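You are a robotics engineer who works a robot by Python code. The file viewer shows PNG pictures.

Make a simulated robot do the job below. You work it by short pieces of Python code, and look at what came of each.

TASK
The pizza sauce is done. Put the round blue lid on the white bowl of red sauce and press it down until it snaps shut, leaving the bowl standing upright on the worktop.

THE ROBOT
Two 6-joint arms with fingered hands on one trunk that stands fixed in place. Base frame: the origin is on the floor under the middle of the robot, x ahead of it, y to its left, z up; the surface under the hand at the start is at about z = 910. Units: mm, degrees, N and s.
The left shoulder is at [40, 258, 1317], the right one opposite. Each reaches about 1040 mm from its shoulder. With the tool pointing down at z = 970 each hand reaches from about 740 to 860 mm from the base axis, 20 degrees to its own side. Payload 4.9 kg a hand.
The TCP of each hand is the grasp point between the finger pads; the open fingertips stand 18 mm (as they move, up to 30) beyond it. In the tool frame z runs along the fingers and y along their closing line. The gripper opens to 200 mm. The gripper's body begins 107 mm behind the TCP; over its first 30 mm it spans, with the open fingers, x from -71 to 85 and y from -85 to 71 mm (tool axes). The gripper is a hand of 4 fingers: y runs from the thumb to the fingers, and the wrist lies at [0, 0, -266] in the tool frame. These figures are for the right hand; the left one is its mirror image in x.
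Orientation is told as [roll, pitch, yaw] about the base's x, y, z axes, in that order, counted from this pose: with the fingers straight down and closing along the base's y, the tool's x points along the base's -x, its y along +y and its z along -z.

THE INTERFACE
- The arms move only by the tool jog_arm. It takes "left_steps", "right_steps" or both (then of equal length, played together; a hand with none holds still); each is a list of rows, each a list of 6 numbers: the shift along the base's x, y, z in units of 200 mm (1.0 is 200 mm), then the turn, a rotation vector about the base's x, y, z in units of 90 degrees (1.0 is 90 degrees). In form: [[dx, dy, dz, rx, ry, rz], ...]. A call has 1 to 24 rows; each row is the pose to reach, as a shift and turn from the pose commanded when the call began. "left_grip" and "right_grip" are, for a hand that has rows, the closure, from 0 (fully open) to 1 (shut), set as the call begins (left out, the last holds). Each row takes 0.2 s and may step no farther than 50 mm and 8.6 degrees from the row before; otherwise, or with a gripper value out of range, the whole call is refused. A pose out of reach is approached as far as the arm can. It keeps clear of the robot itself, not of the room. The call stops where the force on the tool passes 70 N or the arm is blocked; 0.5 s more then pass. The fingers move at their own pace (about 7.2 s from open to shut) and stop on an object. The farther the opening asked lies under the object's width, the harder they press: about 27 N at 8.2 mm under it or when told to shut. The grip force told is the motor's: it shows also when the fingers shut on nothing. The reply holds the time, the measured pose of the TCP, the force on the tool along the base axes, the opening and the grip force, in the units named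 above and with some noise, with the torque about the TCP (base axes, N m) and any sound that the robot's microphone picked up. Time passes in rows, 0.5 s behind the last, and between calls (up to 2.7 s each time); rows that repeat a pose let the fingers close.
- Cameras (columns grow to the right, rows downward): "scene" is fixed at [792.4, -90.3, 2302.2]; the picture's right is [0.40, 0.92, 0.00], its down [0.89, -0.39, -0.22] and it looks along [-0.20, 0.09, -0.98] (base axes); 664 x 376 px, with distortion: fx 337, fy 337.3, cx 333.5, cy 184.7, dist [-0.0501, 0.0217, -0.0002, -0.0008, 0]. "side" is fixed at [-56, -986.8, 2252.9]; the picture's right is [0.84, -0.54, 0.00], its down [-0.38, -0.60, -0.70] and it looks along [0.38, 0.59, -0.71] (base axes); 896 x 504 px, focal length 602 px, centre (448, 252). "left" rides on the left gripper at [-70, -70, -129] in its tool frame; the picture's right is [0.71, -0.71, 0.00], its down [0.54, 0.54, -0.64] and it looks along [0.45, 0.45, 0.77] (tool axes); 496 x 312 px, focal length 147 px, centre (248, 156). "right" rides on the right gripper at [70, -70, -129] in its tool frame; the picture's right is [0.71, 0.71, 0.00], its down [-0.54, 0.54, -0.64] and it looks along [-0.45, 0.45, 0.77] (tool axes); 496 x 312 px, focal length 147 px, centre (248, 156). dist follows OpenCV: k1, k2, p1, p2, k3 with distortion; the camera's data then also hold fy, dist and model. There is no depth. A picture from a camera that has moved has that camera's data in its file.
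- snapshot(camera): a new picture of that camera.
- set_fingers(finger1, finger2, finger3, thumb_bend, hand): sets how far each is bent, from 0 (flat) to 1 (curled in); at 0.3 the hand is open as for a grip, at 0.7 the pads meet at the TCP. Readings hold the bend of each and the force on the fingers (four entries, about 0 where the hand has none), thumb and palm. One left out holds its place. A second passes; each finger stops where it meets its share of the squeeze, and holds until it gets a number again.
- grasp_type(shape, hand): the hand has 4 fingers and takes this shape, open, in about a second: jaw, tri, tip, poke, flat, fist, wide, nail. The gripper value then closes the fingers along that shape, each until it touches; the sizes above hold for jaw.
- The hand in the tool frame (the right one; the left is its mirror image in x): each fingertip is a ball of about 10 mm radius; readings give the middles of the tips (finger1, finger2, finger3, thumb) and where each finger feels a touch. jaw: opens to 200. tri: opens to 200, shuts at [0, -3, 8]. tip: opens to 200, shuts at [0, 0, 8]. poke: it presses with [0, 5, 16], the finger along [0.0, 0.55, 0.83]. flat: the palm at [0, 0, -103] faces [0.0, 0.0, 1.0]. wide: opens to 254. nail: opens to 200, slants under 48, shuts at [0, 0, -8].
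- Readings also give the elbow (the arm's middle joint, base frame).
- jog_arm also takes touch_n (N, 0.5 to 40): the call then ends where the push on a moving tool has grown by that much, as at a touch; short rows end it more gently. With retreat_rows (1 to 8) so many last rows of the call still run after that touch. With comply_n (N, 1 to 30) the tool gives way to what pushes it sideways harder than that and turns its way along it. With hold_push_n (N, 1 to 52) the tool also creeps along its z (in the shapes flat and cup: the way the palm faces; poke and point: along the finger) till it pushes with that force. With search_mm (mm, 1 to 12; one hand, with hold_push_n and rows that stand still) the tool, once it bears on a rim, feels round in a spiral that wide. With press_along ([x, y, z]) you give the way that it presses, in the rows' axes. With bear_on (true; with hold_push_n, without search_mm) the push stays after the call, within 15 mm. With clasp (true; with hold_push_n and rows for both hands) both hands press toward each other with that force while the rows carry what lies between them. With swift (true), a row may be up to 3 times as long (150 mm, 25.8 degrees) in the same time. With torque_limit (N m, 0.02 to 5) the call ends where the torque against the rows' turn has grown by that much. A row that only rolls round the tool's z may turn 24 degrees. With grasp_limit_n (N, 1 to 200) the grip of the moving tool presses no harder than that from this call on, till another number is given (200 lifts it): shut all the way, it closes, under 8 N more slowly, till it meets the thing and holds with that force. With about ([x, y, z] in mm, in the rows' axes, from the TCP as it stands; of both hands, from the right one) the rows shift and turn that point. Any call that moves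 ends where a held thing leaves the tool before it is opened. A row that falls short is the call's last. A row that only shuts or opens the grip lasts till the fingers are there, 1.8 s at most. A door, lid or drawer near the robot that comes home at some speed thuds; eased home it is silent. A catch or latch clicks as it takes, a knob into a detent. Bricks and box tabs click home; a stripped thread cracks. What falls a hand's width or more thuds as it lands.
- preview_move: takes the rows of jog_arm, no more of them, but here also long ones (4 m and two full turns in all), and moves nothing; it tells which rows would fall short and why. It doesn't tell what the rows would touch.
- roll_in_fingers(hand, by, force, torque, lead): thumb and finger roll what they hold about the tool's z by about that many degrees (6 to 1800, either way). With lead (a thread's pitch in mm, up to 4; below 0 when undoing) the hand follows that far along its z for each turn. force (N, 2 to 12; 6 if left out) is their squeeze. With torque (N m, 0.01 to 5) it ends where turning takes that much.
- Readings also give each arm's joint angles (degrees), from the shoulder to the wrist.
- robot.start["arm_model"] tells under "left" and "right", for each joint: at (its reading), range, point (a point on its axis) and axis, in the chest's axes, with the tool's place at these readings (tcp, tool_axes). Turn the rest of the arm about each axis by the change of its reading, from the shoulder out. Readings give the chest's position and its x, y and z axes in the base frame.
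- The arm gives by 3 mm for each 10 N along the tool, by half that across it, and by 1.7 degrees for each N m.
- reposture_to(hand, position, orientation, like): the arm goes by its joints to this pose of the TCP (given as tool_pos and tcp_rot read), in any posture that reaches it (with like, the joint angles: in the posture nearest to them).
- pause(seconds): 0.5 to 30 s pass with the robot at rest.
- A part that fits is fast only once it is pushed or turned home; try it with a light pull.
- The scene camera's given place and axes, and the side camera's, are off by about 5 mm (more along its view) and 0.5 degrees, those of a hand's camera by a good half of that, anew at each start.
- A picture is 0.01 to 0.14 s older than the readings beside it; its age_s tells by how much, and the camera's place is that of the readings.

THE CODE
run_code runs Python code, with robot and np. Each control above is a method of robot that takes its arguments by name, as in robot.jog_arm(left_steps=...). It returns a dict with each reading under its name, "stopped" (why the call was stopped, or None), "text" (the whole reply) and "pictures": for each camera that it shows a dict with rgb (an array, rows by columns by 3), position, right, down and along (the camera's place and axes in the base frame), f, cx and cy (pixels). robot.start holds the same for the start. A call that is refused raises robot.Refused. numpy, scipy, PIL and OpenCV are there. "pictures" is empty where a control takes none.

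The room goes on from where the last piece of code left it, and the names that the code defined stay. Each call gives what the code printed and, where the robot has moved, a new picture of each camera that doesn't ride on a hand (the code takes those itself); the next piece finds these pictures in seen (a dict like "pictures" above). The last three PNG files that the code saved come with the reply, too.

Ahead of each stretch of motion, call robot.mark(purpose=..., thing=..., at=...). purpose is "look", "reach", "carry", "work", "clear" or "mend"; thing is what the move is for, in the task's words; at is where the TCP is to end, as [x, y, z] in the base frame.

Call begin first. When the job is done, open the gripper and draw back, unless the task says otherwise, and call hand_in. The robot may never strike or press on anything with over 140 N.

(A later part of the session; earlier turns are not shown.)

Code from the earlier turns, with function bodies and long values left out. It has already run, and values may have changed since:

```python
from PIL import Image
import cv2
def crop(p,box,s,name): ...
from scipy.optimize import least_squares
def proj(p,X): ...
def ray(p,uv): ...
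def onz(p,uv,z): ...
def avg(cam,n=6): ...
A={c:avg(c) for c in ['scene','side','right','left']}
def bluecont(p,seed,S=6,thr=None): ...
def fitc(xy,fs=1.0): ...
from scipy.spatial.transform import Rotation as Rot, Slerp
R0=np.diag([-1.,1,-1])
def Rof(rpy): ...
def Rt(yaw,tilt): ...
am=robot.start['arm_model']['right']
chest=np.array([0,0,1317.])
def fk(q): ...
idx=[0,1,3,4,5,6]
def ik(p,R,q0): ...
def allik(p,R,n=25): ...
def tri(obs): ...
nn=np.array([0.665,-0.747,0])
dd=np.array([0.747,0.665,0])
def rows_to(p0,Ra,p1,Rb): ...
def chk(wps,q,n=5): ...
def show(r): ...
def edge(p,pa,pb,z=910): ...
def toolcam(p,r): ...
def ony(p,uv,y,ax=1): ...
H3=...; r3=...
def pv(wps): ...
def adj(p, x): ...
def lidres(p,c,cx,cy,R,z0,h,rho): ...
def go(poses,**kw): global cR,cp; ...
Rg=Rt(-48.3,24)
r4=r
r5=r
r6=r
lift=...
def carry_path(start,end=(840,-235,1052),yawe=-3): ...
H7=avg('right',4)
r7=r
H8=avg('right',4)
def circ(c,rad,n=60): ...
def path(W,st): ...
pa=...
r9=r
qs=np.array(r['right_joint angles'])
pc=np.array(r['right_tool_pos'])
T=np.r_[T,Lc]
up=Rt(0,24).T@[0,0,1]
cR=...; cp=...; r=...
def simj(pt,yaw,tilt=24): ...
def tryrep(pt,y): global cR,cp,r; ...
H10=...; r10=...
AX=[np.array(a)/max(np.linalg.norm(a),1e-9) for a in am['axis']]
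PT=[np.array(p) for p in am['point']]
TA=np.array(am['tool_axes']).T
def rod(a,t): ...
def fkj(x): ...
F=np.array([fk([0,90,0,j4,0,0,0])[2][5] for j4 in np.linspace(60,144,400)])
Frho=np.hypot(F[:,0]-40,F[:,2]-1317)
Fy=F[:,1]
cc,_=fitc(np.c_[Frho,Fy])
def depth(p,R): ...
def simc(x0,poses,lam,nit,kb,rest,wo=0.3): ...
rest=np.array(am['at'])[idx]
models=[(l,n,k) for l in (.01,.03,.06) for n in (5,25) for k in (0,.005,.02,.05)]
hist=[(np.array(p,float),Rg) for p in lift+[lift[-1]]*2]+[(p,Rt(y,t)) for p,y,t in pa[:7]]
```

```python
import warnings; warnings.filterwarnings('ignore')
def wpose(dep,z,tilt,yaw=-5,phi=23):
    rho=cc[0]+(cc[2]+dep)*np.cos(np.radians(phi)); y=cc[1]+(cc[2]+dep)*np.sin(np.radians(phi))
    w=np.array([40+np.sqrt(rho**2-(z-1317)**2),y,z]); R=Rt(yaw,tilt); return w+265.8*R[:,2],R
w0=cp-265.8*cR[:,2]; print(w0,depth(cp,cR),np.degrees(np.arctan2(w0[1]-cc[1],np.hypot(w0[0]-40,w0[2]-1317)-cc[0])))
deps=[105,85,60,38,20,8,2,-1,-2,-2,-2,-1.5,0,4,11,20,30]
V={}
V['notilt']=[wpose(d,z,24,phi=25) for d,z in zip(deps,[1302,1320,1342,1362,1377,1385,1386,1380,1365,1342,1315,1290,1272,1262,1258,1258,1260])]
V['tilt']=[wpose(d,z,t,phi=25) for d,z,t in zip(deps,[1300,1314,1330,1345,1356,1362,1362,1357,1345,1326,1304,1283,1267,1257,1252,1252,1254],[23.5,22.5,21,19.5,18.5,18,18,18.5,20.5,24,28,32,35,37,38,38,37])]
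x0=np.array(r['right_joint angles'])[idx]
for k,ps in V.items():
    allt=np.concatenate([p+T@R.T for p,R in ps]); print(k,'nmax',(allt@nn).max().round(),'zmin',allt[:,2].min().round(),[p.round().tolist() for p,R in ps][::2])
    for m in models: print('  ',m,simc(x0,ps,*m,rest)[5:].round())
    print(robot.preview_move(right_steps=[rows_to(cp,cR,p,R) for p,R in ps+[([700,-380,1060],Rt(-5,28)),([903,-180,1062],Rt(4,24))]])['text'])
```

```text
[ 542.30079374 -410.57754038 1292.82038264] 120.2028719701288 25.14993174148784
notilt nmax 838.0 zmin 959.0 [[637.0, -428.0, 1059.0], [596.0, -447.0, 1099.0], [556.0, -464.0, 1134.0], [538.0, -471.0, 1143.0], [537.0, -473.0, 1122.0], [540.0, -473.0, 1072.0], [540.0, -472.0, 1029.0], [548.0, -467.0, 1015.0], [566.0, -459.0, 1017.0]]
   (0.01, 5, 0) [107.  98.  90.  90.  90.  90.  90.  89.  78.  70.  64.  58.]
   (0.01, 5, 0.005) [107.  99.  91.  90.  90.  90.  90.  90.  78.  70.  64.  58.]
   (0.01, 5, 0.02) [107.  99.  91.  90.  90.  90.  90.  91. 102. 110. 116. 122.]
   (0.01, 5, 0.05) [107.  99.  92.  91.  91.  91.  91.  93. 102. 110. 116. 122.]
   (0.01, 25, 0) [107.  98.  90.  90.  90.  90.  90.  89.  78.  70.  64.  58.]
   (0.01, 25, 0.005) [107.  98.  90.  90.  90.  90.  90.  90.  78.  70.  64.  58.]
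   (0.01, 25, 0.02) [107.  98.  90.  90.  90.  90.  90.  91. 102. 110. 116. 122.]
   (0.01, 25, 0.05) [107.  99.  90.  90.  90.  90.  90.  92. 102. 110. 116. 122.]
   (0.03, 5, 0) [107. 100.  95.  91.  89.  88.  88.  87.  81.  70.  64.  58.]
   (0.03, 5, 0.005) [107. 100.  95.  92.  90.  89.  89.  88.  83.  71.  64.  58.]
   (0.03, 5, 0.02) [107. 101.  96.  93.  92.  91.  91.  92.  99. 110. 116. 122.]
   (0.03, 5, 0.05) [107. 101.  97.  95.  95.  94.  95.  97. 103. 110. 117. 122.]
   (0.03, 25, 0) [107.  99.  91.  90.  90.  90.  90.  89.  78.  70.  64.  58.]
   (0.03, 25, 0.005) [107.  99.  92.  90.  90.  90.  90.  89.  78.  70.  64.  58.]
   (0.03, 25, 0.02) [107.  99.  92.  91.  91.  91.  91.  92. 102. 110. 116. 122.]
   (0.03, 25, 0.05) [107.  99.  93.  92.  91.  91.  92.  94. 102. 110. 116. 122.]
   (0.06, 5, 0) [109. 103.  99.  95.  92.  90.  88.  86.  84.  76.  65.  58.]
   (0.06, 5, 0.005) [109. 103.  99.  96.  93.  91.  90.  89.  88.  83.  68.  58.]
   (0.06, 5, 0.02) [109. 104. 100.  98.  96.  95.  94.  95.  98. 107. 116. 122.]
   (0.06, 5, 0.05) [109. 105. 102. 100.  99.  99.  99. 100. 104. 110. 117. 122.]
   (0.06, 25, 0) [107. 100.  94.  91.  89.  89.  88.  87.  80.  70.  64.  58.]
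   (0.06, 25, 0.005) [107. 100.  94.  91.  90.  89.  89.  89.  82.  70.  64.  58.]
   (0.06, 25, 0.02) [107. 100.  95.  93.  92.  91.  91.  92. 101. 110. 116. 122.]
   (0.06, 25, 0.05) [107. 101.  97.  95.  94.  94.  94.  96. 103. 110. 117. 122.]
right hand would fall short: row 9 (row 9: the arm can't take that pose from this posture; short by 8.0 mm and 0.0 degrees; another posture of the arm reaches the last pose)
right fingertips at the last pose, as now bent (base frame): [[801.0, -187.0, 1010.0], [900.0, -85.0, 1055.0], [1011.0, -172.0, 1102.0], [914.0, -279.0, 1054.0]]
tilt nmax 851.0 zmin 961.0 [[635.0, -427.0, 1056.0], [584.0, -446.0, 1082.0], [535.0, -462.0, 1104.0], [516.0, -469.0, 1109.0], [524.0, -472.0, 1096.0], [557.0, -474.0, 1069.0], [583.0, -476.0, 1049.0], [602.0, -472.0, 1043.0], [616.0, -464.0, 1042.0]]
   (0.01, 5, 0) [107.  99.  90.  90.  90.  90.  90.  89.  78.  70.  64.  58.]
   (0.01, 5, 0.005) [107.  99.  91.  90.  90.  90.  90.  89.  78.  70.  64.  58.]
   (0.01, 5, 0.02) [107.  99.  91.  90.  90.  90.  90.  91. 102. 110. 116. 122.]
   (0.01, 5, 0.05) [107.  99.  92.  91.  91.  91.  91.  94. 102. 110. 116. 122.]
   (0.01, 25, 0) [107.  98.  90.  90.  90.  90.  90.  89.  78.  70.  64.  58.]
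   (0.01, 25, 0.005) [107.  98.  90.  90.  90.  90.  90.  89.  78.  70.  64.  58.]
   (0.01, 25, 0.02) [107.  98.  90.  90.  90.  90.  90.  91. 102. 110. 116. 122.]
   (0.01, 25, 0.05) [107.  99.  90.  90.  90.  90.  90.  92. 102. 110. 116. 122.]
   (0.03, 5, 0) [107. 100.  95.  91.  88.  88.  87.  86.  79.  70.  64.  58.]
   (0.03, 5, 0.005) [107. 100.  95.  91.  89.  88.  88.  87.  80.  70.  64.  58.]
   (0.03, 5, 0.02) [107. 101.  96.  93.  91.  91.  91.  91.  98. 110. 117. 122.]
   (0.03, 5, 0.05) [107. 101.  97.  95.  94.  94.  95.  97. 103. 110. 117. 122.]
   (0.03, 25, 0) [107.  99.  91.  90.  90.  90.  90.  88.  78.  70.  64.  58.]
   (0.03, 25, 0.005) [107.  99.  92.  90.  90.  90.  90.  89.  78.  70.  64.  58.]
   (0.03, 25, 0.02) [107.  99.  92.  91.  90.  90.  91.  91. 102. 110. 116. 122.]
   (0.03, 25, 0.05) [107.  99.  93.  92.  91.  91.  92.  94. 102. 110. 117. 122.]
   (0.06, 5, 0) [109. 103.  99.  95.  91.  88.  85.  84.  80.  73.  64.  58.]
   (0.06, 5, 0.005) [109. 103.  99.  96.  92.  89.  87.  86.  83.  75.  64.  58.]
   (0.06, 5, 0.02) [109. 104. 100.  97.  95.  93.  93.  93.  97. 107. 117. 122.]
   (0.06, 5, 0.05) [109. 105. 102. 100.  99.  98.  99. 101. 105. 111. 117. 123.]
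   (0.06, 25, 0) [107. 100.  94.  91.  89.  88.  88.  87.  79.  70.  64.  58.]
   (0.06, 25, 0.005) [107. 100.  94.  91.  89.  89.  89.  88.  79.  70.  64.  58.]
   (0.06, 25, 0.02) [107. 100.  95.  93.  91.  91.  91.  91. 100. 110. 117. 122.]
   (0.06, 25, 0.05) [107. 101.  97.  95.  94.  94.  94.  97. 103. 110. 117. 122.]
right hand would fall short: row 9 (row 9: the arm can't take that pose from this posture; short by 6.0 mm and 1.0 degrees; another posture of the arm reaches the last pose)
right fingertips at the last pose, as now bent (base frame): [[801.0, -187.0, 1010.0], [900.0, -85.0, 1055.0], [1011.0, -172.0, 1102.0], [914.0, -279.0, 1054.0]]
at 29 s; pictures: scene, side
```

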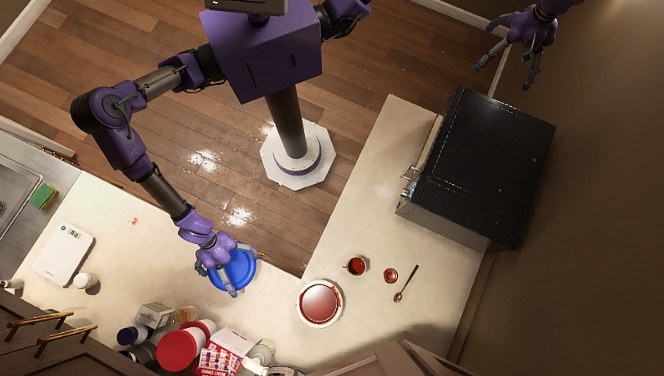

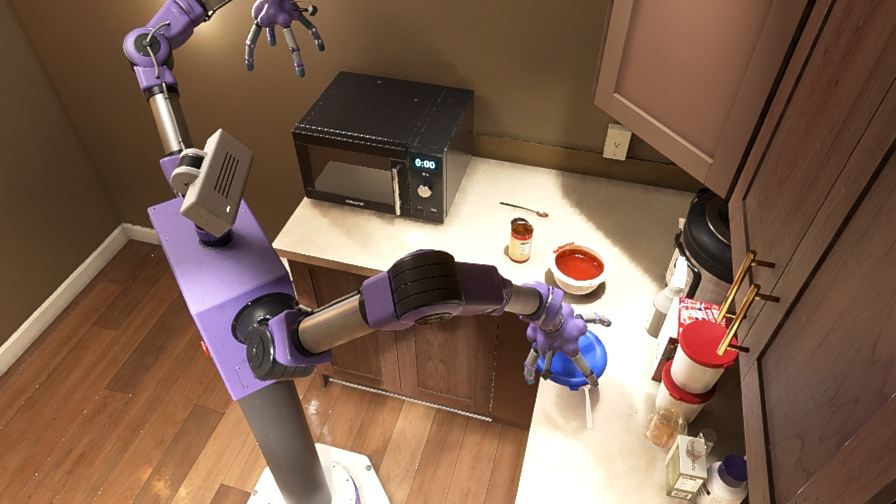

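```python
V={}
V['a']=[wpose(d,z,t,phi=25) for d,z,t in [(105,1302,23.5),(82,1322,22.5),(55,1345,21),(32,1365,19.5),(15,1380,18.5),(5,1388,18),(0,1390,18),(-1.5,1384,18),(-1.5,1366,19.5),(-1,1336,23),(-.5,1301,28),(1.5,1266,33),(9,1238,37),(20,1224,38),(34,1222,37)]]
V['b']=[wpose(d,z,t,phi=25) for d,z,t in [(105,1302,23.5),(82,1322,22),(55,1345,20),(32,1368,18),(15,1386,16.5),(5,1396,16),(0,1400,16),(-1.5,1394,16),(-1.5,1373,18),(-.7,1333,23),(0,1289,29.5),(6,1245,36),(19,1222,39),(34,1218,38)]]
for k,ps in V.items():
    allt=np.concatenate([p+T@R.T for p,R in ps]); print(k,'nmax',(allt@nn).max().round(),'zmin',allt[:,2].min().round(),[p.round().tolist() for p,R in ps], np.linalg.norm(np.diff([cp]+[p for p,R in ps],axis=0),axis=1).round())
    for m in models: print('  ',m,simc(x0,ps,*m,rest)[5:].round())
    print(robot.preview_move(right_steps=[rows_to(cp,cR,p,R) for p,R in ps+[([700,-380,1060],Rt(-5,28)),([903,-180,1062],Rt(4,24))]])['text'])
```

```text
a nmax 849.0 zmin 930.0 [[635.0, -427.0, 1058.0], [610.0, -437.0, 1076.0], [578.0, -448.0, 1097.0], [549.0, -457.0, 1114.0], [527.0, -464.0, 1128.0], [515.0, -468.0, 1135.0], [510.0, -470.0, 1137.0], [509.0, -470.0, 1131.0], [518.0, -471.0, 1115.0], [537.0, -472.0, 1091.0], [558.0, -474.0, 1066.0], [577.0, -475.0, 1043.0], [594.0, -473.0, 1026.0], [605.0, -468.0, 1015.0], [614.0, -462.0, 1010.0]] [19. 32. 39. 35. 27. 15.  6.  6. 18. 30. 33. 30. 25. 16. 12.]
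   (0.01, 5, 0) [103.  93.  90.  90.  90.  89.  83.  72.  64.  56.]
   (0.01, 5, 0.005) [103.  93.  90.  90.  90.  89.  83.  72.  64.  56.]
   (0.01, 5, 0.02) [103.  94.  91.  90.  90.  90.  83.  72.  64.  56.]
   (0.01, 5, 0.05) [103.  94.  91.  91.  91.  92.  98. 108. 116. 124.]
   (0.01, 25, 0) [103.  91.  90.  90.  90.  90.  83.  72.  64.  56.]
   (0.01, 25, 0.005) [103.  92.  90.  90.  90.  90.  83.  72.  64.  56.]
   (0.01, 25, 0.02) [103.  92.  90.  90.  90.  90.  83.  72.  64.  56.]
   (0.01, 25, 0.05) [103.  92.  90.  90.  90.  91.  97. 108. 116. 124.]
   (0.03, 5, 0) [104.  97.  93.  90.  87.  85.  82.  72.  64.  56.]
   (0.03, 5, 0.005) [104.  97.  94.  91.  88.  86.  83.  72.  64.  56.]
   (0.03, 5, 0.02) [104.  98.  95.  93.  91.  89.  86.  73.  64.  56.]
   (0.03, 5, 0.05) [105.  99.  96.  95.  95.  95.  98. 108. 117. 124.]
   (0.03, 25, 0) [103.  94.  90.  90.  89.  88.  83.  72.  64.  56.]
   (0.03, 25, 0.005) [103.  94.  91.  90.  89.  89.  83.  72.  64.  56.]
   (0.03, 25, 0.02) [103.  95.  91.  91.  90.  90.  84.  72.  64.  56.]
   (0.03, 25, 0.05) [104.  95.  92.  92.  92.  92.  98. 108. 117. 124.]
   (0.06, 5, 0) [107. 101.  98.  94.  89.  84.  80.  73.  64.  56.]
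   (0.06, 5, 0.005) [107. 101.  98.  95.  91.  86.  82.  74.  64.  56.]
   (0.06, 5, 0.02) [107. 102.  99.  97.  94.  92.  90.  87.  72.  56.]
   (0.06, 5, 0.05) [107. 103. 101. 100.  99.  98. 100. 108. 117. 125.]
   (0.06, 25, 0) [104.  97.  93.  90.  87.  86.  82.  72.  64.  56.]
   (0.06, 25, 0.005) [104.  97.  93.  90.  88.  86.  83.  72.  64.  56.]
   (0.06, 25, 0.02) [104.  97.  94.  92.  90.  89.  86.  72.  64.  56.]
   (0.06, 25, 0.05) [104.  98.  96.  95.  94.  94.  98. 108. 117. 124.]
right hand would fall short: row 9 (row 9: the arm can't take that pose from this posture; short by 9.0 mm and 1.0 degrees; another posture of the arm reaches the last pose)
right fingertips at the last pose, as now bent (base frame): [[801.0, -187.0, 1010.0], [900.0, -85.0, 1055.0], [1011.0, -172.0, 1102.0], [914.0, -279.0, 1054.0]]
b nmax 851.0 zmin 927.0 [[635.0, -427.0, 1058.0], [608.0, -437.0, 1076.0], [574.0, -447.0, 1095.0], [542.0, -456.0, 1115.0], [517.0, -463.0, 1131.0], [504.0, -467.0, 1140.0], [499.0, -469.0, 1144.0], [499.0, -470.0, 1138.0], [511.0, -470.0, 1120.0], [537.0, -472.0, 1088.0], [564.0, -474.0, 1058.0], [589.0, -474.0, 1030.0], [607.0, -469.0, 1015.0], [617.0, -463.0, 1009.0]] [19. 33. 41. 39. 30. 17.  7.  6. 22. 41. 41. 37. 24. 13.]
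   (0.01, 5, 0) [103.  93.  90.  90.  89.  88.  75.  64.  56.]
   (0.01, 5, 0.005) [103.  93.  90.  90.  89.  88.  75.  64.  56.]
   (0.01, 5, 0.02) [103.  94.  91.  90.  90.  89.  75.  64.  56.]
   (0.01, 5, 0.05) [103.  94.  91.  91.  91.  92. 105. 116. 124.]
   (0.01, 25, 0) [103.  92.  90.  90.  90.  89.  75.  64.  56.]
   (0.01, 25, 0.005) [103.  92.  90.  90.  90.  89.  75.  64.  56.]
   (0.01, 25, 0.02) [103.  92.  90.  90.  90.  90.  75.  64.  56.]
   (0.01, 25, 0.05) [103.  93.  90.  90.  91.  92.  75.  64.  56.]
   (0.03, 5, 0) [104.  97.  93.  90.  85.  84.  76.  64.  56.]
   (0.03, 5, 0.005) [104.  98.  94.  90.  86.  84.  76.  64.  56.]
   (0.03, 5, 0.02) [104.  98.  95.  92.  89.  87.  77.  64.  56.]
   (0.03, 5, 0.05) [105.  99.  97.  95.  94.  94. 104. 116. 124.]
   (0.03, 25, 0) [103.  94.  90.  90.  88.  87.  75.  64.  56.]
   (0.03, 25, 0.005) [103.  94.  91.  90.  89.  87.  75.  64.  56.]
   (0.03, 25, 0.02) [103.  95.  91.  91.  90.  89.  75.  64.  56.]
   (0.03, 25, 0.05) [104.  95.  92.  92.  92.  92. 105. 116. 124.]
   (0.06, 5, 0) [107. 101.  98.  94.  87.  82.  75.  65.  56.]
   (0.06, 5, 0.005) [107. 102.  98.  94.  89.  83.  76.  65.  56.]
   (0.06, 5, 0.02) [107. 102.  99.  97.  93.  89.  84.  67.  56.]
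   (0.06, 5, 0.05) [108. 103. 101. 100.  98.  97. 102. 116. 125.]
   (0.06, 25, 0) [104.  97.  93.  89.  86.  84.  75.  64.  56.]
   (0.06, 25, 0.005) [104.  97.  93.  90.  87.  85.  76.  64.  56.]
   (0.06, 25, 0.02) [104.  97.  94.  92.  89.  87.  76.  64.  56.]
   (0.06, 25, 0.05) [104.  98.  96.  95.  94.  94. 105. 116. 124.]
right hand would fall short: row 9 (row 9: the arm can't take that pose from this posture; short by 22.0 mm and 2.0 degrees; another posture of the arm reaches the last pose)
right fingertips at the last pose, as now bent (base frame): [[801.0, -187.0, 1010.0], [900.0, -85.0, 1055.0], [1011.0, -172.0, 1102.0], [914.0, -279.0, 1054.0]]
at 29 s; pictures: scene, side
```

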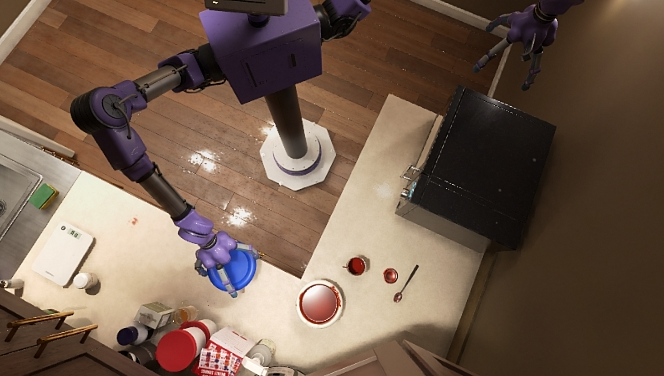

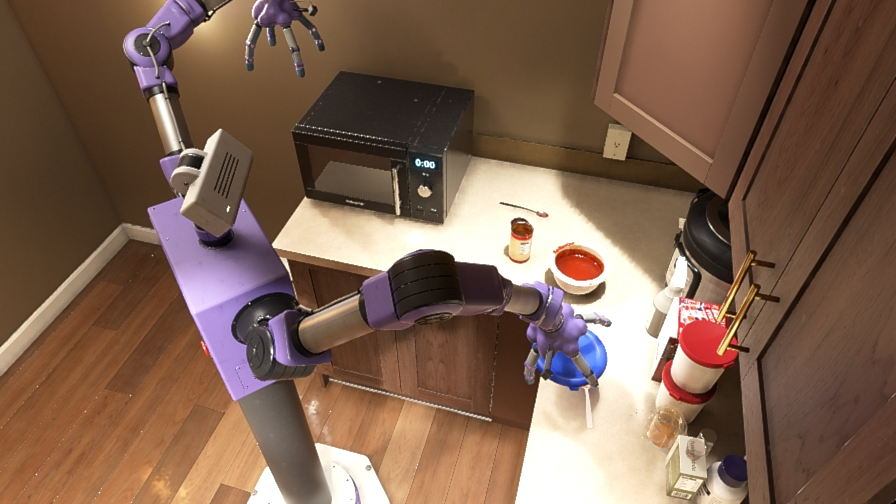

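```python
ps=[wpose(d,z,t,phi=25) for d,z,t in [(108,1302,23.7),(86,1322,22.7),(60,1346,21.2),(38,1368,19.8),(20,1385,18.7),(9,1395,18.2),(2.5,1400,18),(0,1400,18),(-.6,1393,18),(-.7,1374,19.5),(-.7,1343,23),(-.3,1306,28),(1.5,1269,33.3),(9,1242,37),(20,1231,38),(32,1232,37)]]
print([int(simc(x0,ps,*m,rest)[-1]) for m in models])
t=robot.preview_move(right_steps=[rows_to(cp,cR,p,R) for p,R in ps+[([700,-380,1060],Rt(-5,28)),([903,-180,1062],Rt(4,24))]])['text']; print(t)
if t.startswith('every row'):
    robot.mark(purpose='mend',thing='round blue lid (bring the elbow down so that it reaches the bowl)',at=ps[-1][0].round().tolist())
    r=go(ps); H11=avg('right',4); r11=r; crop(H11,(0,0,496,312),3,'c.png')
```

```text
[56, 56, 56, 123, 56, 56, 56, 123, 56, 56, 56, 123, 56, 56, 56, 123, 56, 57, 57, 123, 56, 56, 56, 123]
every row is in reach
right fingertips at the last pose, as now bent (base frame): [[801.0, -187.0, 1010.0], [900.0, -85.0, 1055.0], [1011.0, -172.0, 1102.0], [914.0, -279.0, 1054.0]]
stopped: None
t: 31.3
right_tool_pos: [519.3, -470.6, 1125.2]
right_tcp_rot: [-0.3, -19.5, -4.7]
right_contact_force: [0.6, 0.1, -0.5]
right_moment: [0.03, -0.01, 0.03]
right_width: 179.7
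right_gripper_force: 13.8
right_shape: tip
right_bend: [0.27, 0.36, 0.26, 0.33]
right_finger forces: [0.1, 11.3, 0.1, 0.0, 12.0, 0.0]
right_fingertips: [[115.6, 0.1, 5.4], [-1.3, 95.4, 9.1], [-115.1, 0.7, 7.0], [-0.2, -98.4, 9.0]]
right_touch: [-, [-1.1, 89.3, 10.5], -, [0.6, -92.0, 10.8]]
right_joint angles: [7.8, 91.4, 0.0, 119.8, 112.9, -95.9, -25.9]
right_elbow: [70.5, -629.6, 1335.9]
right hand out of reach, approached as far as the arm can: row 11 (row 11: the arm can't take that pose from this posture; short by 30.0 mm and 3.0 degrees)
right joints allow a turn about the tool's z of: [200.0, -150.0]
at 31 s; pictures: scene, side, c.png
```

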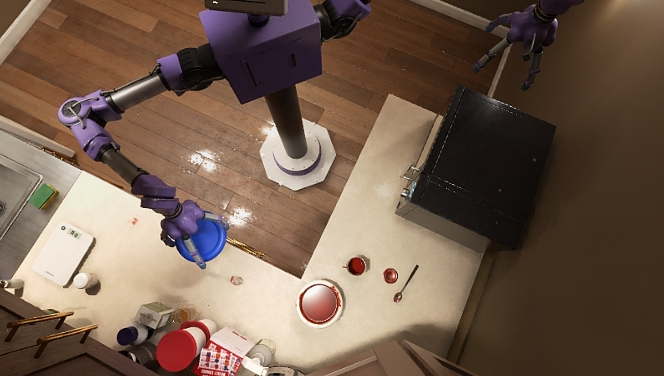

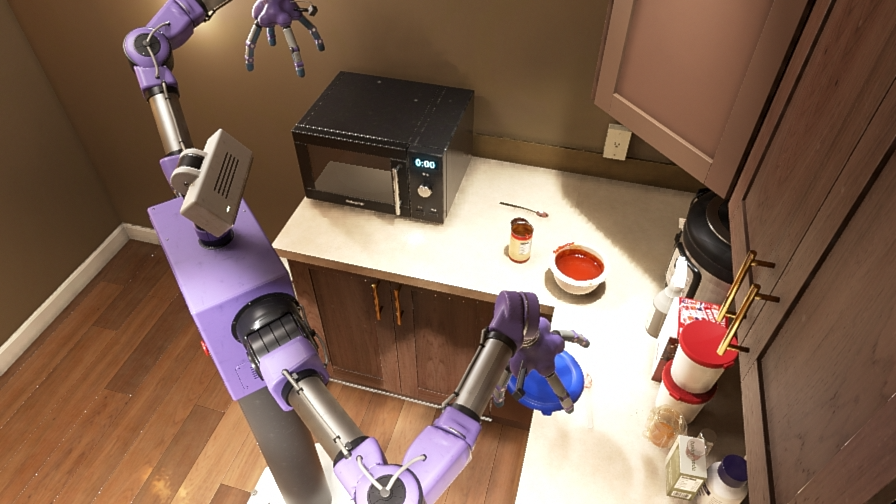

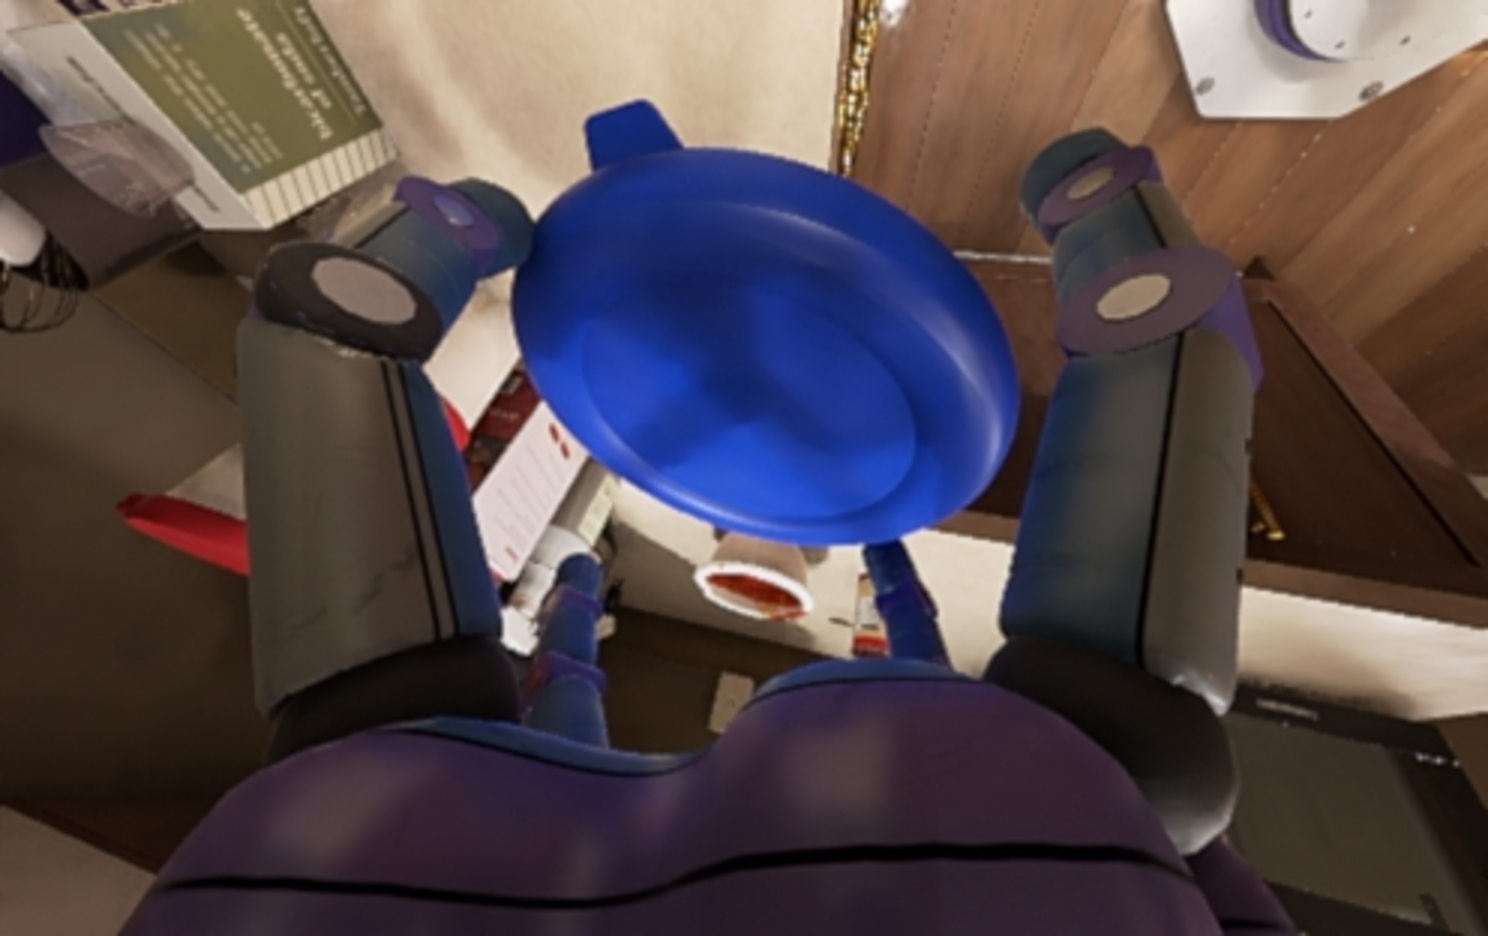

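```python
cp,cR=ps[9]; cp=np.array(cp); print(cp,depth(r['right_tool_pos'],Rof(r['right_tcp_rot'])))
good=[]
for m in [(l,n,k) for l in (.01,.02,.03,.04,.05,.06,.1) for n in (3,5,10,25) for k in (0,.003,.01,.02,.05)]:
    a=simc(np.array(r6['right_joint angles'])[idx],hist[:10],*m,rest)[-1]; b=simc(x0,ps[:10]+[ps[9]]*2,*m,rest)[-1]
    if abs(a-91.8)<.8 and abs(b-91.4)<1.0: good.append(m); print(m,round(a,1),round(b,1))
x1=np.array(r['right_joint angles'])[idx]
V={'a':[(0.2,1350,22),(0.5,1311,27.5),(1.5,1269,33.5),(9,1240,37.5),(20,1229,38.5),(32,1230,37.5)],
   'b':[(0.2,1340,24),(0.6,1295,31),(3,1252,38),(14,1228,41),(30,1224,40)]}
for k,v in V.items():
    p2=[wpose(*w,phi=25) for w in v]; allt=np.concatenate([p+T@R.T for p,R in p2]); print(k,allt[:,2].min().round(),np.linalg.norm(np.diff([cp]+[p for p,R in p2],axis=0),axis=1).round())
    for m in good: print('  ',m,simc(x1,p2,*m,rest).round())
    print(robot.preview_move(right_steps=[rows_to(cp,cR,p,R) for p,R in p2+[([700,-380,1060],Rt(-5,28)),([903,-180,1062],Rt(4,24))]])['text'])
print(robot.preview_move(right_steps=[[0]*6])['text'], (cp+np.array(r['right_fingertips'])@cR.T).round(1))
```

```text
[ 518.1252239  -470.63711174 1123.44589167] 1.060265533531208
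(0.01, 3, 0.02) 91.0 91.7
(0.01, 5, 0.05) 91.5 92.3
(0.02, 5, 0.01) 91.3 91.8
(0.02, 10, 0.02) 91.2 91.9
(0.02, 25, 0.05) 91.2 91.9
(0.03, 3, 0) 91.6 91.2
(0.03, 3, 0.003) 92.2 92.2
(0.03, 5, 0.003) 91.4 91.3
(0.03, 10, 0.01) 91.4 91.9
(0.03, 25, 0.02) 91.1 91.8
(0.04, 5, 0) 91.7 91.3
(0.04, 5, 0.003) 92.3 92.3
(0.04, 10, 0.003) 91.2 91.1
(0.04, 25, 0.01) 91.0 91.5
(0.05, 5, 0) 92.6 92.3
(0.05, 10, 0) 91.3 90.8
(0.05, 10, 0.003) 91.9 91.9
(0.05, 25, 0.01) 91.5 92.1
(0.06, 10, 0) 91.9 91.6
(0.06, 25, 0.003) 91.1 91.0
(0.1, 25, 0) 92.1 91.8
a 938.0 [25. 38. 35. 25. 15. 10.]
   (0.01, 3, 0.02) [91. 87. 83. 72. 64. 57.]
   (0.01, 5, 0.05) [ 94.  94.  98. 108. 116. 123.]
   (0.02, 5, 0.01) [89. 86. 83. 72. 64. 57.]
   (0.02, 10, 0.02) [91. 87. 83. 72. 64. 57.]
   (0.02, 25, 0.05) [ 94.  95.  98. 108. 116. 123.]
   (0.03, 3, 0) [88. 83. 81. 72. 64. 57.]
   (0.03, 3, 0.003) [88. 83. 81. 73. 64. 57.]
   (0.03, 5, 0.003) [88. 84. 82. 72. 64. 57.]
   (0.03, 10, 0.01) [89. 86. 83. 72. 64. 57.]
   (0.03, 25, 0.02) [91. 87. 83. 72. 64. 57.]
   (0.04, 5, 0) [88. 83. 81. 72. 64. 57.]
   (0.04, 5, 0.003) [88. 83. 81. 73. 64. 57.]
   (0.04, 10, 0.003) [88. 84. 82. 72. 64. 57.]
   (0.04, 25, 0.01) [89. 86. 83. 72. 64. 57.]
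   (0.05, 5, 0) [88. 82. 80. 73. 64. 57.]
   (0.05, 10, 0) [88. 83. 81. 72. 64. 57.]
   (0.05, 10, 0.003) [88. 84. 81. 72. 64. 57.]
   (0.05, 25, 0.01) [89. 86. 83. 72. 64. 57.]
   (0.06, 10, 0) [88. 83. 80. 72. 64. 57.]
   (0.06, 25, 0.003) [88. 84. 82. 72. 64. 57.]
   (0.1, 25, 0) [88. 83. 80. 72. 64. 57.]
every row is in reach
right fingertips at the last pose, as now bent (base frame): [[803.0, -186.0, 1010.0], [903.0, -83.0, 1054.0], [1013.0, -170.0, 1103.0], [916.0, -277.0, 1054.0]]
b 936.0 [35. 42. 34. 22. 14.]
   (0.01, 3, 0.02) [89. 86. 80. 68. 58.]
   (0.01, 5, 0.05) [ 93.  93. 101. 112. 122.]
   (0.02, 5, 0.01) [87. 85. 80. 68. 58.]
   (0.02, 10, 0.02) [89. 86. 80. 68. 58.]
   (0.02, 25, 0.05) [ 93.  93. 101. 112. 122.]
   (0.03, 3, 0) [86. 82. 79. 68. 58.]
   (0.03, 3, 0.003) [86. 82. 79. 68. 58.]
   (0.03, 5, 0.003) [86. 83. 80. 68. 58.]
   (0.03, 10, 0.01) [87. 85. 80. 68. 58.]
   (0.03, 25, 0.02) [89. 86. 80. 68. 58.]
   (0.04, 5, 0) [86. 82. 79. 68. 58.]
   (0.04, 5, 0.003) [86. 82. 79. 68. 58.]
   (0.04, 10, 0.003) [86. 83. 80. 68. 58.]
   (0.04, 25, 0.01) [88. 85. 80. 68. 58.]
   (0.05, 5, 0) [86. 81. 78. 68. 58.]
   (0.05, 10, 0) [86. 82. 79. 68. 58.]
   (0.05, 10, 0.003) [86. 83. 79. 68. 58.]
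   (0.05, 25, 0.01) [87. 85. 80. 68. 58.]
   (0.06, 10, 0) [86. 82. 79. 68. 58.]
   (0.06, 25, 0.003) [87. 84. 80. 68. 58.]
   (0.1, 25, 0) [86. 81. 79. 68. 58.]
every row is in reach
right fingertips at the last pose, as now bent (base frame): [[803.0, -186.0, 1010.0], [903.0, -83.0, 1054.0], [1013.0, -170.0, 1103.0], [916.0, -277.0, 1054.0]]
every row is in reach
right fingertips at the last pose, as now bent (base frame): [[414.0, -460.0, 1079.0], [532.0, -375.0, 1115.0], [630.0, -478.0, 1156.0], [515.0, -568.0, 1116.0]] [[ 411.4 -461.2 1079.8]
 [ 530.7 -376.  1115.3]
 [ 628.6 -479.6 1155.3]
 [ 512.7 -568.9 1115. ]]
at 31 s; pictures: scene, side
```

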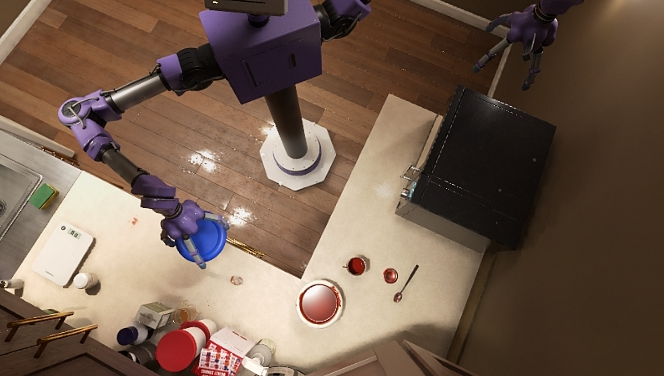

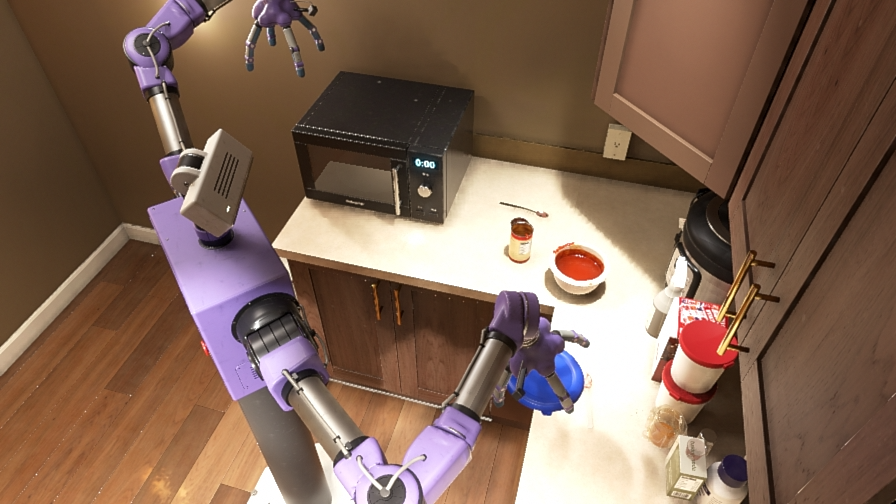

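```python
def tcp_from_cam(p):
    Bt=np.array([[0.7071,0.7071,0],[-0.5417,0.5417,-0.6428],[-0.4545,0.4545,0.766]]).T
    R=np.c_[p['right'],p['down'],p['along']]@Bt.T; return p['position']-R@np.array([70,-70,-129.]),R
Hn=avg('right',3)
for h in (H7,H8,H11,Hn):
    p,R=tcp_from_cam(h); print(p.round(2),Rot.from_matrix(R@R0).as_euler('xyz',degrees=True).round(2),depth(p,R).round(2))
nv=np.array([np.cos(np.radians(25)),np.sin(np.radians(25)),0.13])
for k in (6,7,8,10,14):
    print(k,robot.preview_move(right_steps=[rows_to(cp,cR,cp-nv*j,cR) for j in list(np.arange(.5,5,.5))+[k]])['text'].split('\n')[0])
for off in (0,-.5,-1,-1.5,-2,-3):
    p2=[wpose(w[0]+off,*w[1:],phi=25) for w in V['b']]
    print(off,robot.preview_move(right_steps=[rows_to(cp,cR,p,R) for p,R in p2+[([700,-380,1060],Rt(-5,28)),([903,-180,1062],Rt(4,24))]])['text'].split('\n')[0])
```

```text
[ 523.76 -612.64 1000.44] [-2.000e-02 -2.406e+01 -4.842e+01] -0.73
[ 523.76 -612.64 1000.44] [-2.000e-02 -2.406e+01 -4.842e+01] -0.73
[ 518.04 -470.06 1124.94] [ -0.17 -19.59  -4.74] -0.47
[ 518.04 -470.06 1124.94] [ -0.17 -19.59  -4.74] -0.47
6 right hand would fall short: row 8, 9, 10 (row 8: the arm can't take that pose from this posture; short by 3.0 mm and 0.0 degrees; no clear posture reaches the last pose from here; it does with the tool turned by [-14.0, 1.0, -5.0] degrees about the base axes)
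7 right hand would fall short: row 8, 9, 10 (row 8: the arm can't take that pose from this posture; short by 3.0 mm and 0.0 degrees; no clear posture reaches the last pose from here; it does with the tool turned by [-14.0, 1.0, -5.0] degrees about the base axes)
8 right hand would fall short: row 8, 9, 10 (row 8: the arm can't take that pose from this posture; short by 3.0 mm and 0.0 degrees; no clear posture reaches the last pose from here; it does with the tool turned by [-14.0, 1.0, -5.0] degrees about the base axes)
10 right hand would fall short: row 8, 9, 10 (row 8: the arm can't take that pose from this posture; short by 3.0 mm and 0.0 degrees; no clear posture reaches the last pose from here; it does with the tool turned by [-14.0, 1.0, -5.0] degrees about the base axes)
14 right hand would fall short: row 8, 9, 10 (row 8: the arm can't take that pose from this posture; short by 3.0 mm and 0.0 degrees; no clear posture reaches the last pose from here; it does with the tool turned by [-14.0, 1.0, -5.0] degrees about the base axes)
0 every row is in reach
-0.5 every row is in reach
-1 every row is in reach
-1.5 every row is in reach
-2 every row is in reach
-3 right hand would fall short: row 2, 3 (row 2: the arm can't take that pose from this posture; short by 25.0 mm and 5.0 degrees; another posture of the arm reaches the last pose)
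at 31 s; pictures: scene, side
```

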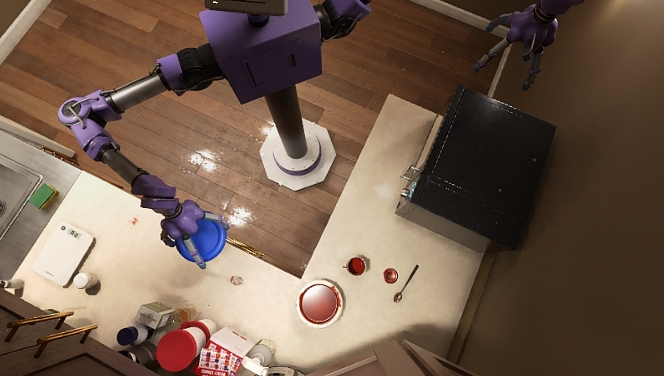

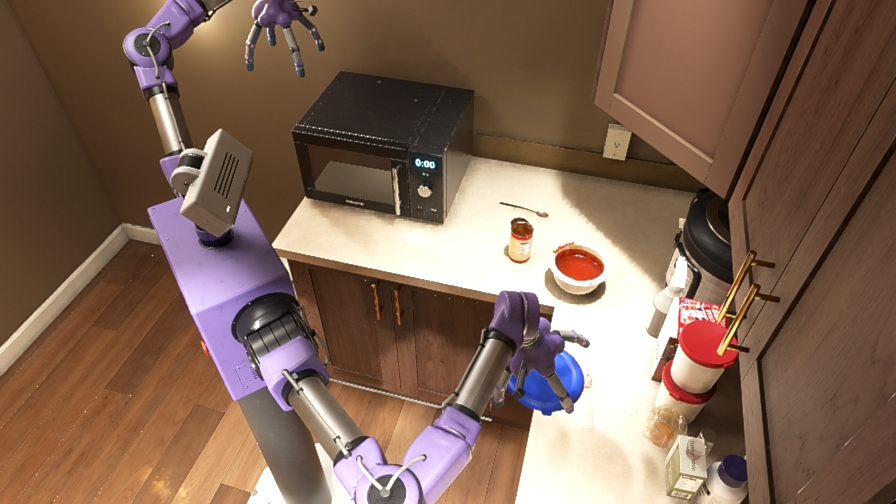

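```python
p2=[wpose(w[0]-0.2,*w[1:],phi=25) for w in V['b']]
r=go(p2); H12=avg('right',4); r12=r; crop(H12,(0,0,496,312),3,'c.png'); print(cp,tcp_from_cam(H12)[0])
```

```text
stopped: None
t: 33.0
right_tool_pos: [623.1, -462.7, 1021.0]
right_tcp_rot: [-0.5, -40.3, -4.6]
right_contact_force: [0.2, -0.4, -0.2]
right_moment: [0.0, -0.01, 0.03]
right_width: 179.7
right_gripper_force: 13.6
right_shape: tip
right_bend: [0.27, 0.36, 0.26, 0.33]
right_finger forces: [0.0, 11.5, 0.1, 0.0, 12.3, 0.1]
right_fingertips: [[115.6, 0.1, 5.4], [0.5, 95.1, 9.2], [-115.1, 0.7, 7.0], [-0.2, -98.4, 9.0]]
right_touch: [-, [-0.1, 87.7, 11.9], -, [-0.1, -91.8, 11.2]]
right_joint angles: [4.2, 57.1, 0.0, 116.3, 67.6, -85.5, -37.3]
right_elbow: [84.9, -570.2, 1117.2]
right joints allow a turn about the tool's z of: [210.0, -130.0]
[ 621.34117387 -464.90510171 1020.38538702] [ 623.16047976 -463.77144872 1021.06960304]
at 33 s; pictures: scene, side, c.png
```

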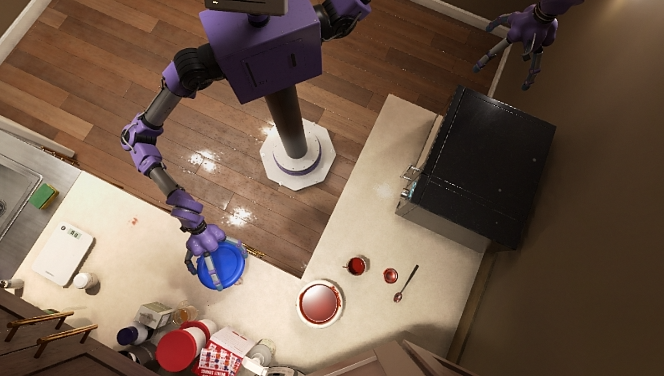

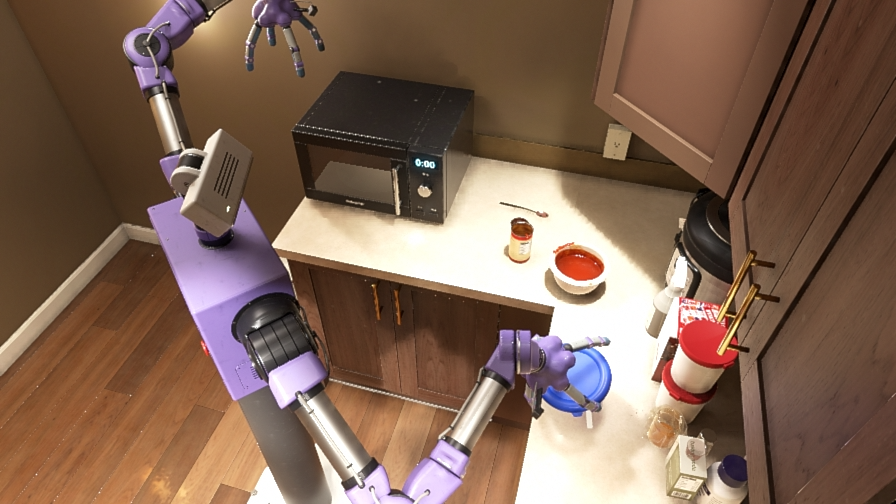

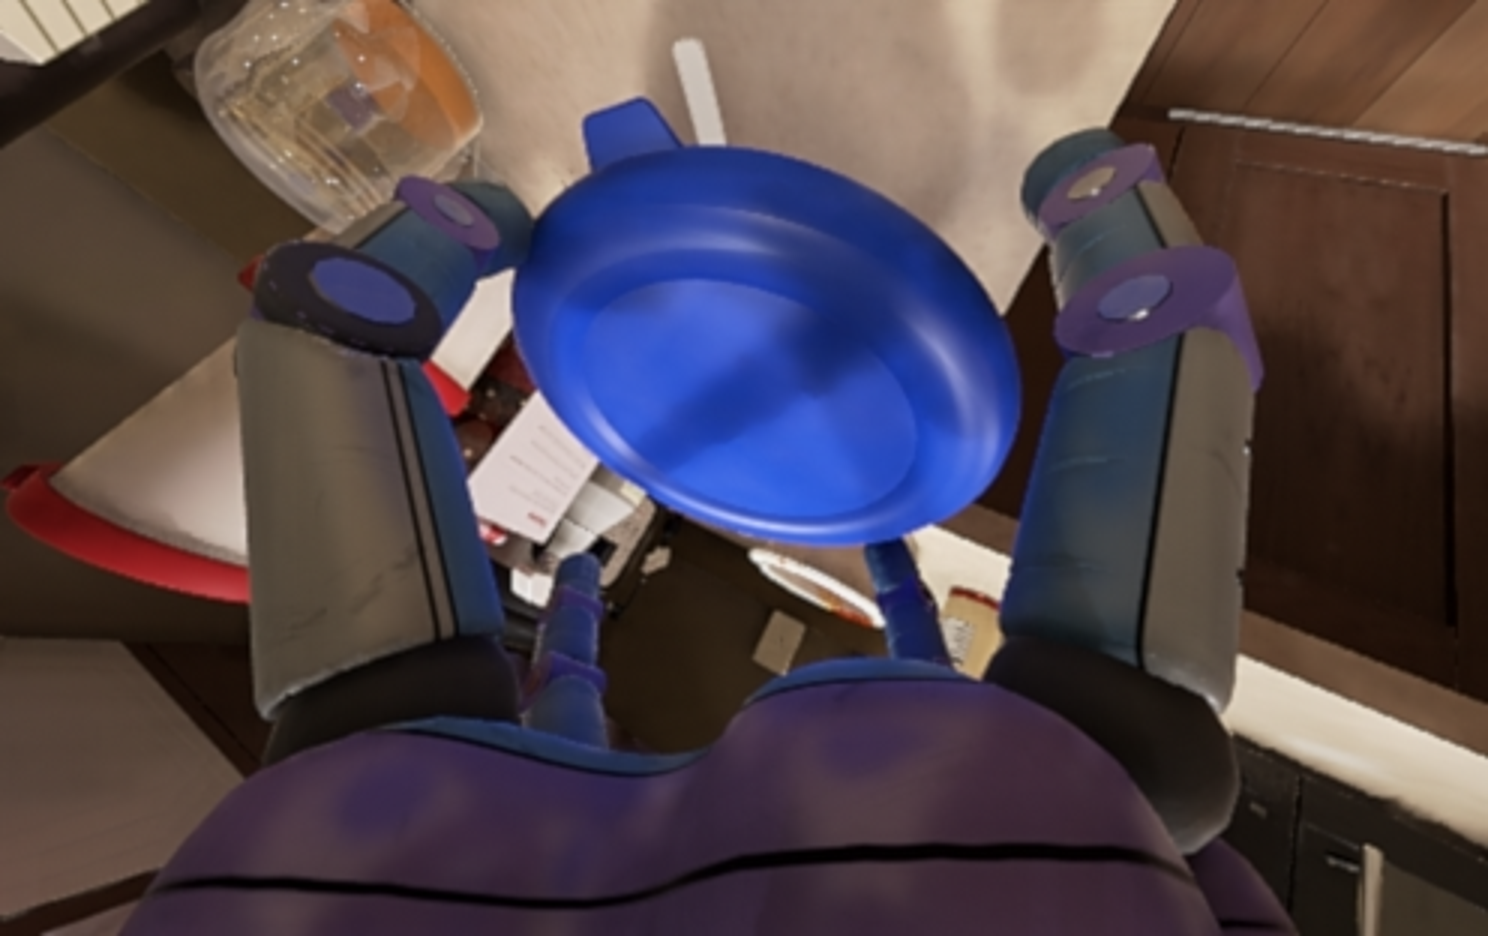

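```python
p_,R_=tcp_from_cam(H12); cp=np.array([623.1,-463.4,1020.8]); cR=Rot.from_matrix(R_).as_matrix(); print(Rot.from_matrix(cR@R0).as_euler('xyz',degrees=True))
from scipy.ndimage import map_coordinates
def rimedges(p,c,rad,win=2.5,n=72,ch=2,ming=8):
    g=p['rgb'][...,ch].astype(float); uv=proj(p,circ(c,rad,n+1))[:-1]; out=[]
    cen=uv.mean(0)
    for i in range(n):
        t=uv[(i+1)%n]-uv[i-1]; nr=np.array([t[1],-t[0]]); nr/=np.linalg.norm(nr)
        if nr@(uv[i]-cen)<0: nr=-nr
        s=np.arange(-win,win+.01,.1); P=uv[i]+s[:,None]*nr-.5
        a=map_coordinates(g,(P-.5*nr)[:,::-1].T,order=3); b=map_coordinates(g,(P+.5*nr)[:,::-1].T,order=3); d=a-b; k=d.argmax()
        inn=map_coordinates(g,(P[k:k+1]-1.2*nr)[:,::-1].T,order=1)[0]
        if 0<k<len(s)-1 and d[k]>ming and inn>200: out.append(P[k]+.5)
    return np.array(out)
def rimres(p,c,cx,cy,z,R,t=2.5):
    prof=[(R-t+t*np.cos(a),z-t+t*np.sin(a)) for a in np.linspace(-np.pi/2,np.pi/2,9)]
    d=ray(p,c); o=p['position']
    # residual in pixels-like angular units -> mm across the ray
    best=[]
    for rr,zz in prof:
        X=(o+d*((zz-o[2])/d[:,2:3]))[:,:2]-[cx,cy]; L=np.linalg.norm(X,axis=1); nr=X/L[:,None]
        k=np.abs(d[:,2])/np.hypot(d[:,2],(d[:,:2]*nr).sum(1)); best.append((L-rr)*k)
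    return np.min(best,0)
HV=[A['right'],H3,H8,H10,H11,H12]; est=np.array([907,-180,1002,86.])
for it in range(3):
    ED=[rimedges(h,est[:3]-[0,0,2.5],est[3],win=3 if it else 4) for h in HV]
    s=least_squares(lambda x:np.concatenate([rimres(h,e,*x) for h,e in zip(HV,ED) if len(e)]),est,loss='cauchy',f_scale=1); est=s.x; print(est.round(1),np.median(abs(s.fun)),[len(e) for e in ED])
tiles=[]
for h,e in zip(HV,ED):
    uv=proj(h,circ(est[:3]-[0,0,2.5],est[3])); c=uv.mean(0).astype(int); box=(c[0]-45,c[1]-30,c[0]+45,c[1]+30)
    im=np.array(Image.fromarray(h['rgb']).crop(box).resize((540,360),Image.BICUBIC)); cv2.polylines(im,[((uv-box[:2])*6).astype(np.int32)],True,(0,200,0),1)
    for q in e: cv2.circle(im,tuple(((q-box[:2])*6).astype(int)),2,(255,0,255),-1)
    tiles.append(im)
Image.fromarray(np.vstack([np.hstack(tiles[:3]),np.hstack(tiles[3:])])).save('c.png')
```

```text
[ -0.37981154 -40.26711505  -4.6771497 ]
[ 915.3 -176.9  999.4   86.7] 1.4233304434493732 [34, 12, 11, 42, 50, 48]
[ 915.1 -177.   999.4   86.6] 1.2723842792111233 [35, 12, 5, 43, 48, 43]
[ 915.3 -177.   999.4   86.7] 1.346645359220074 [34, 12, 4, 45, 49, 43]
at 33 s; pictures: c.png
```

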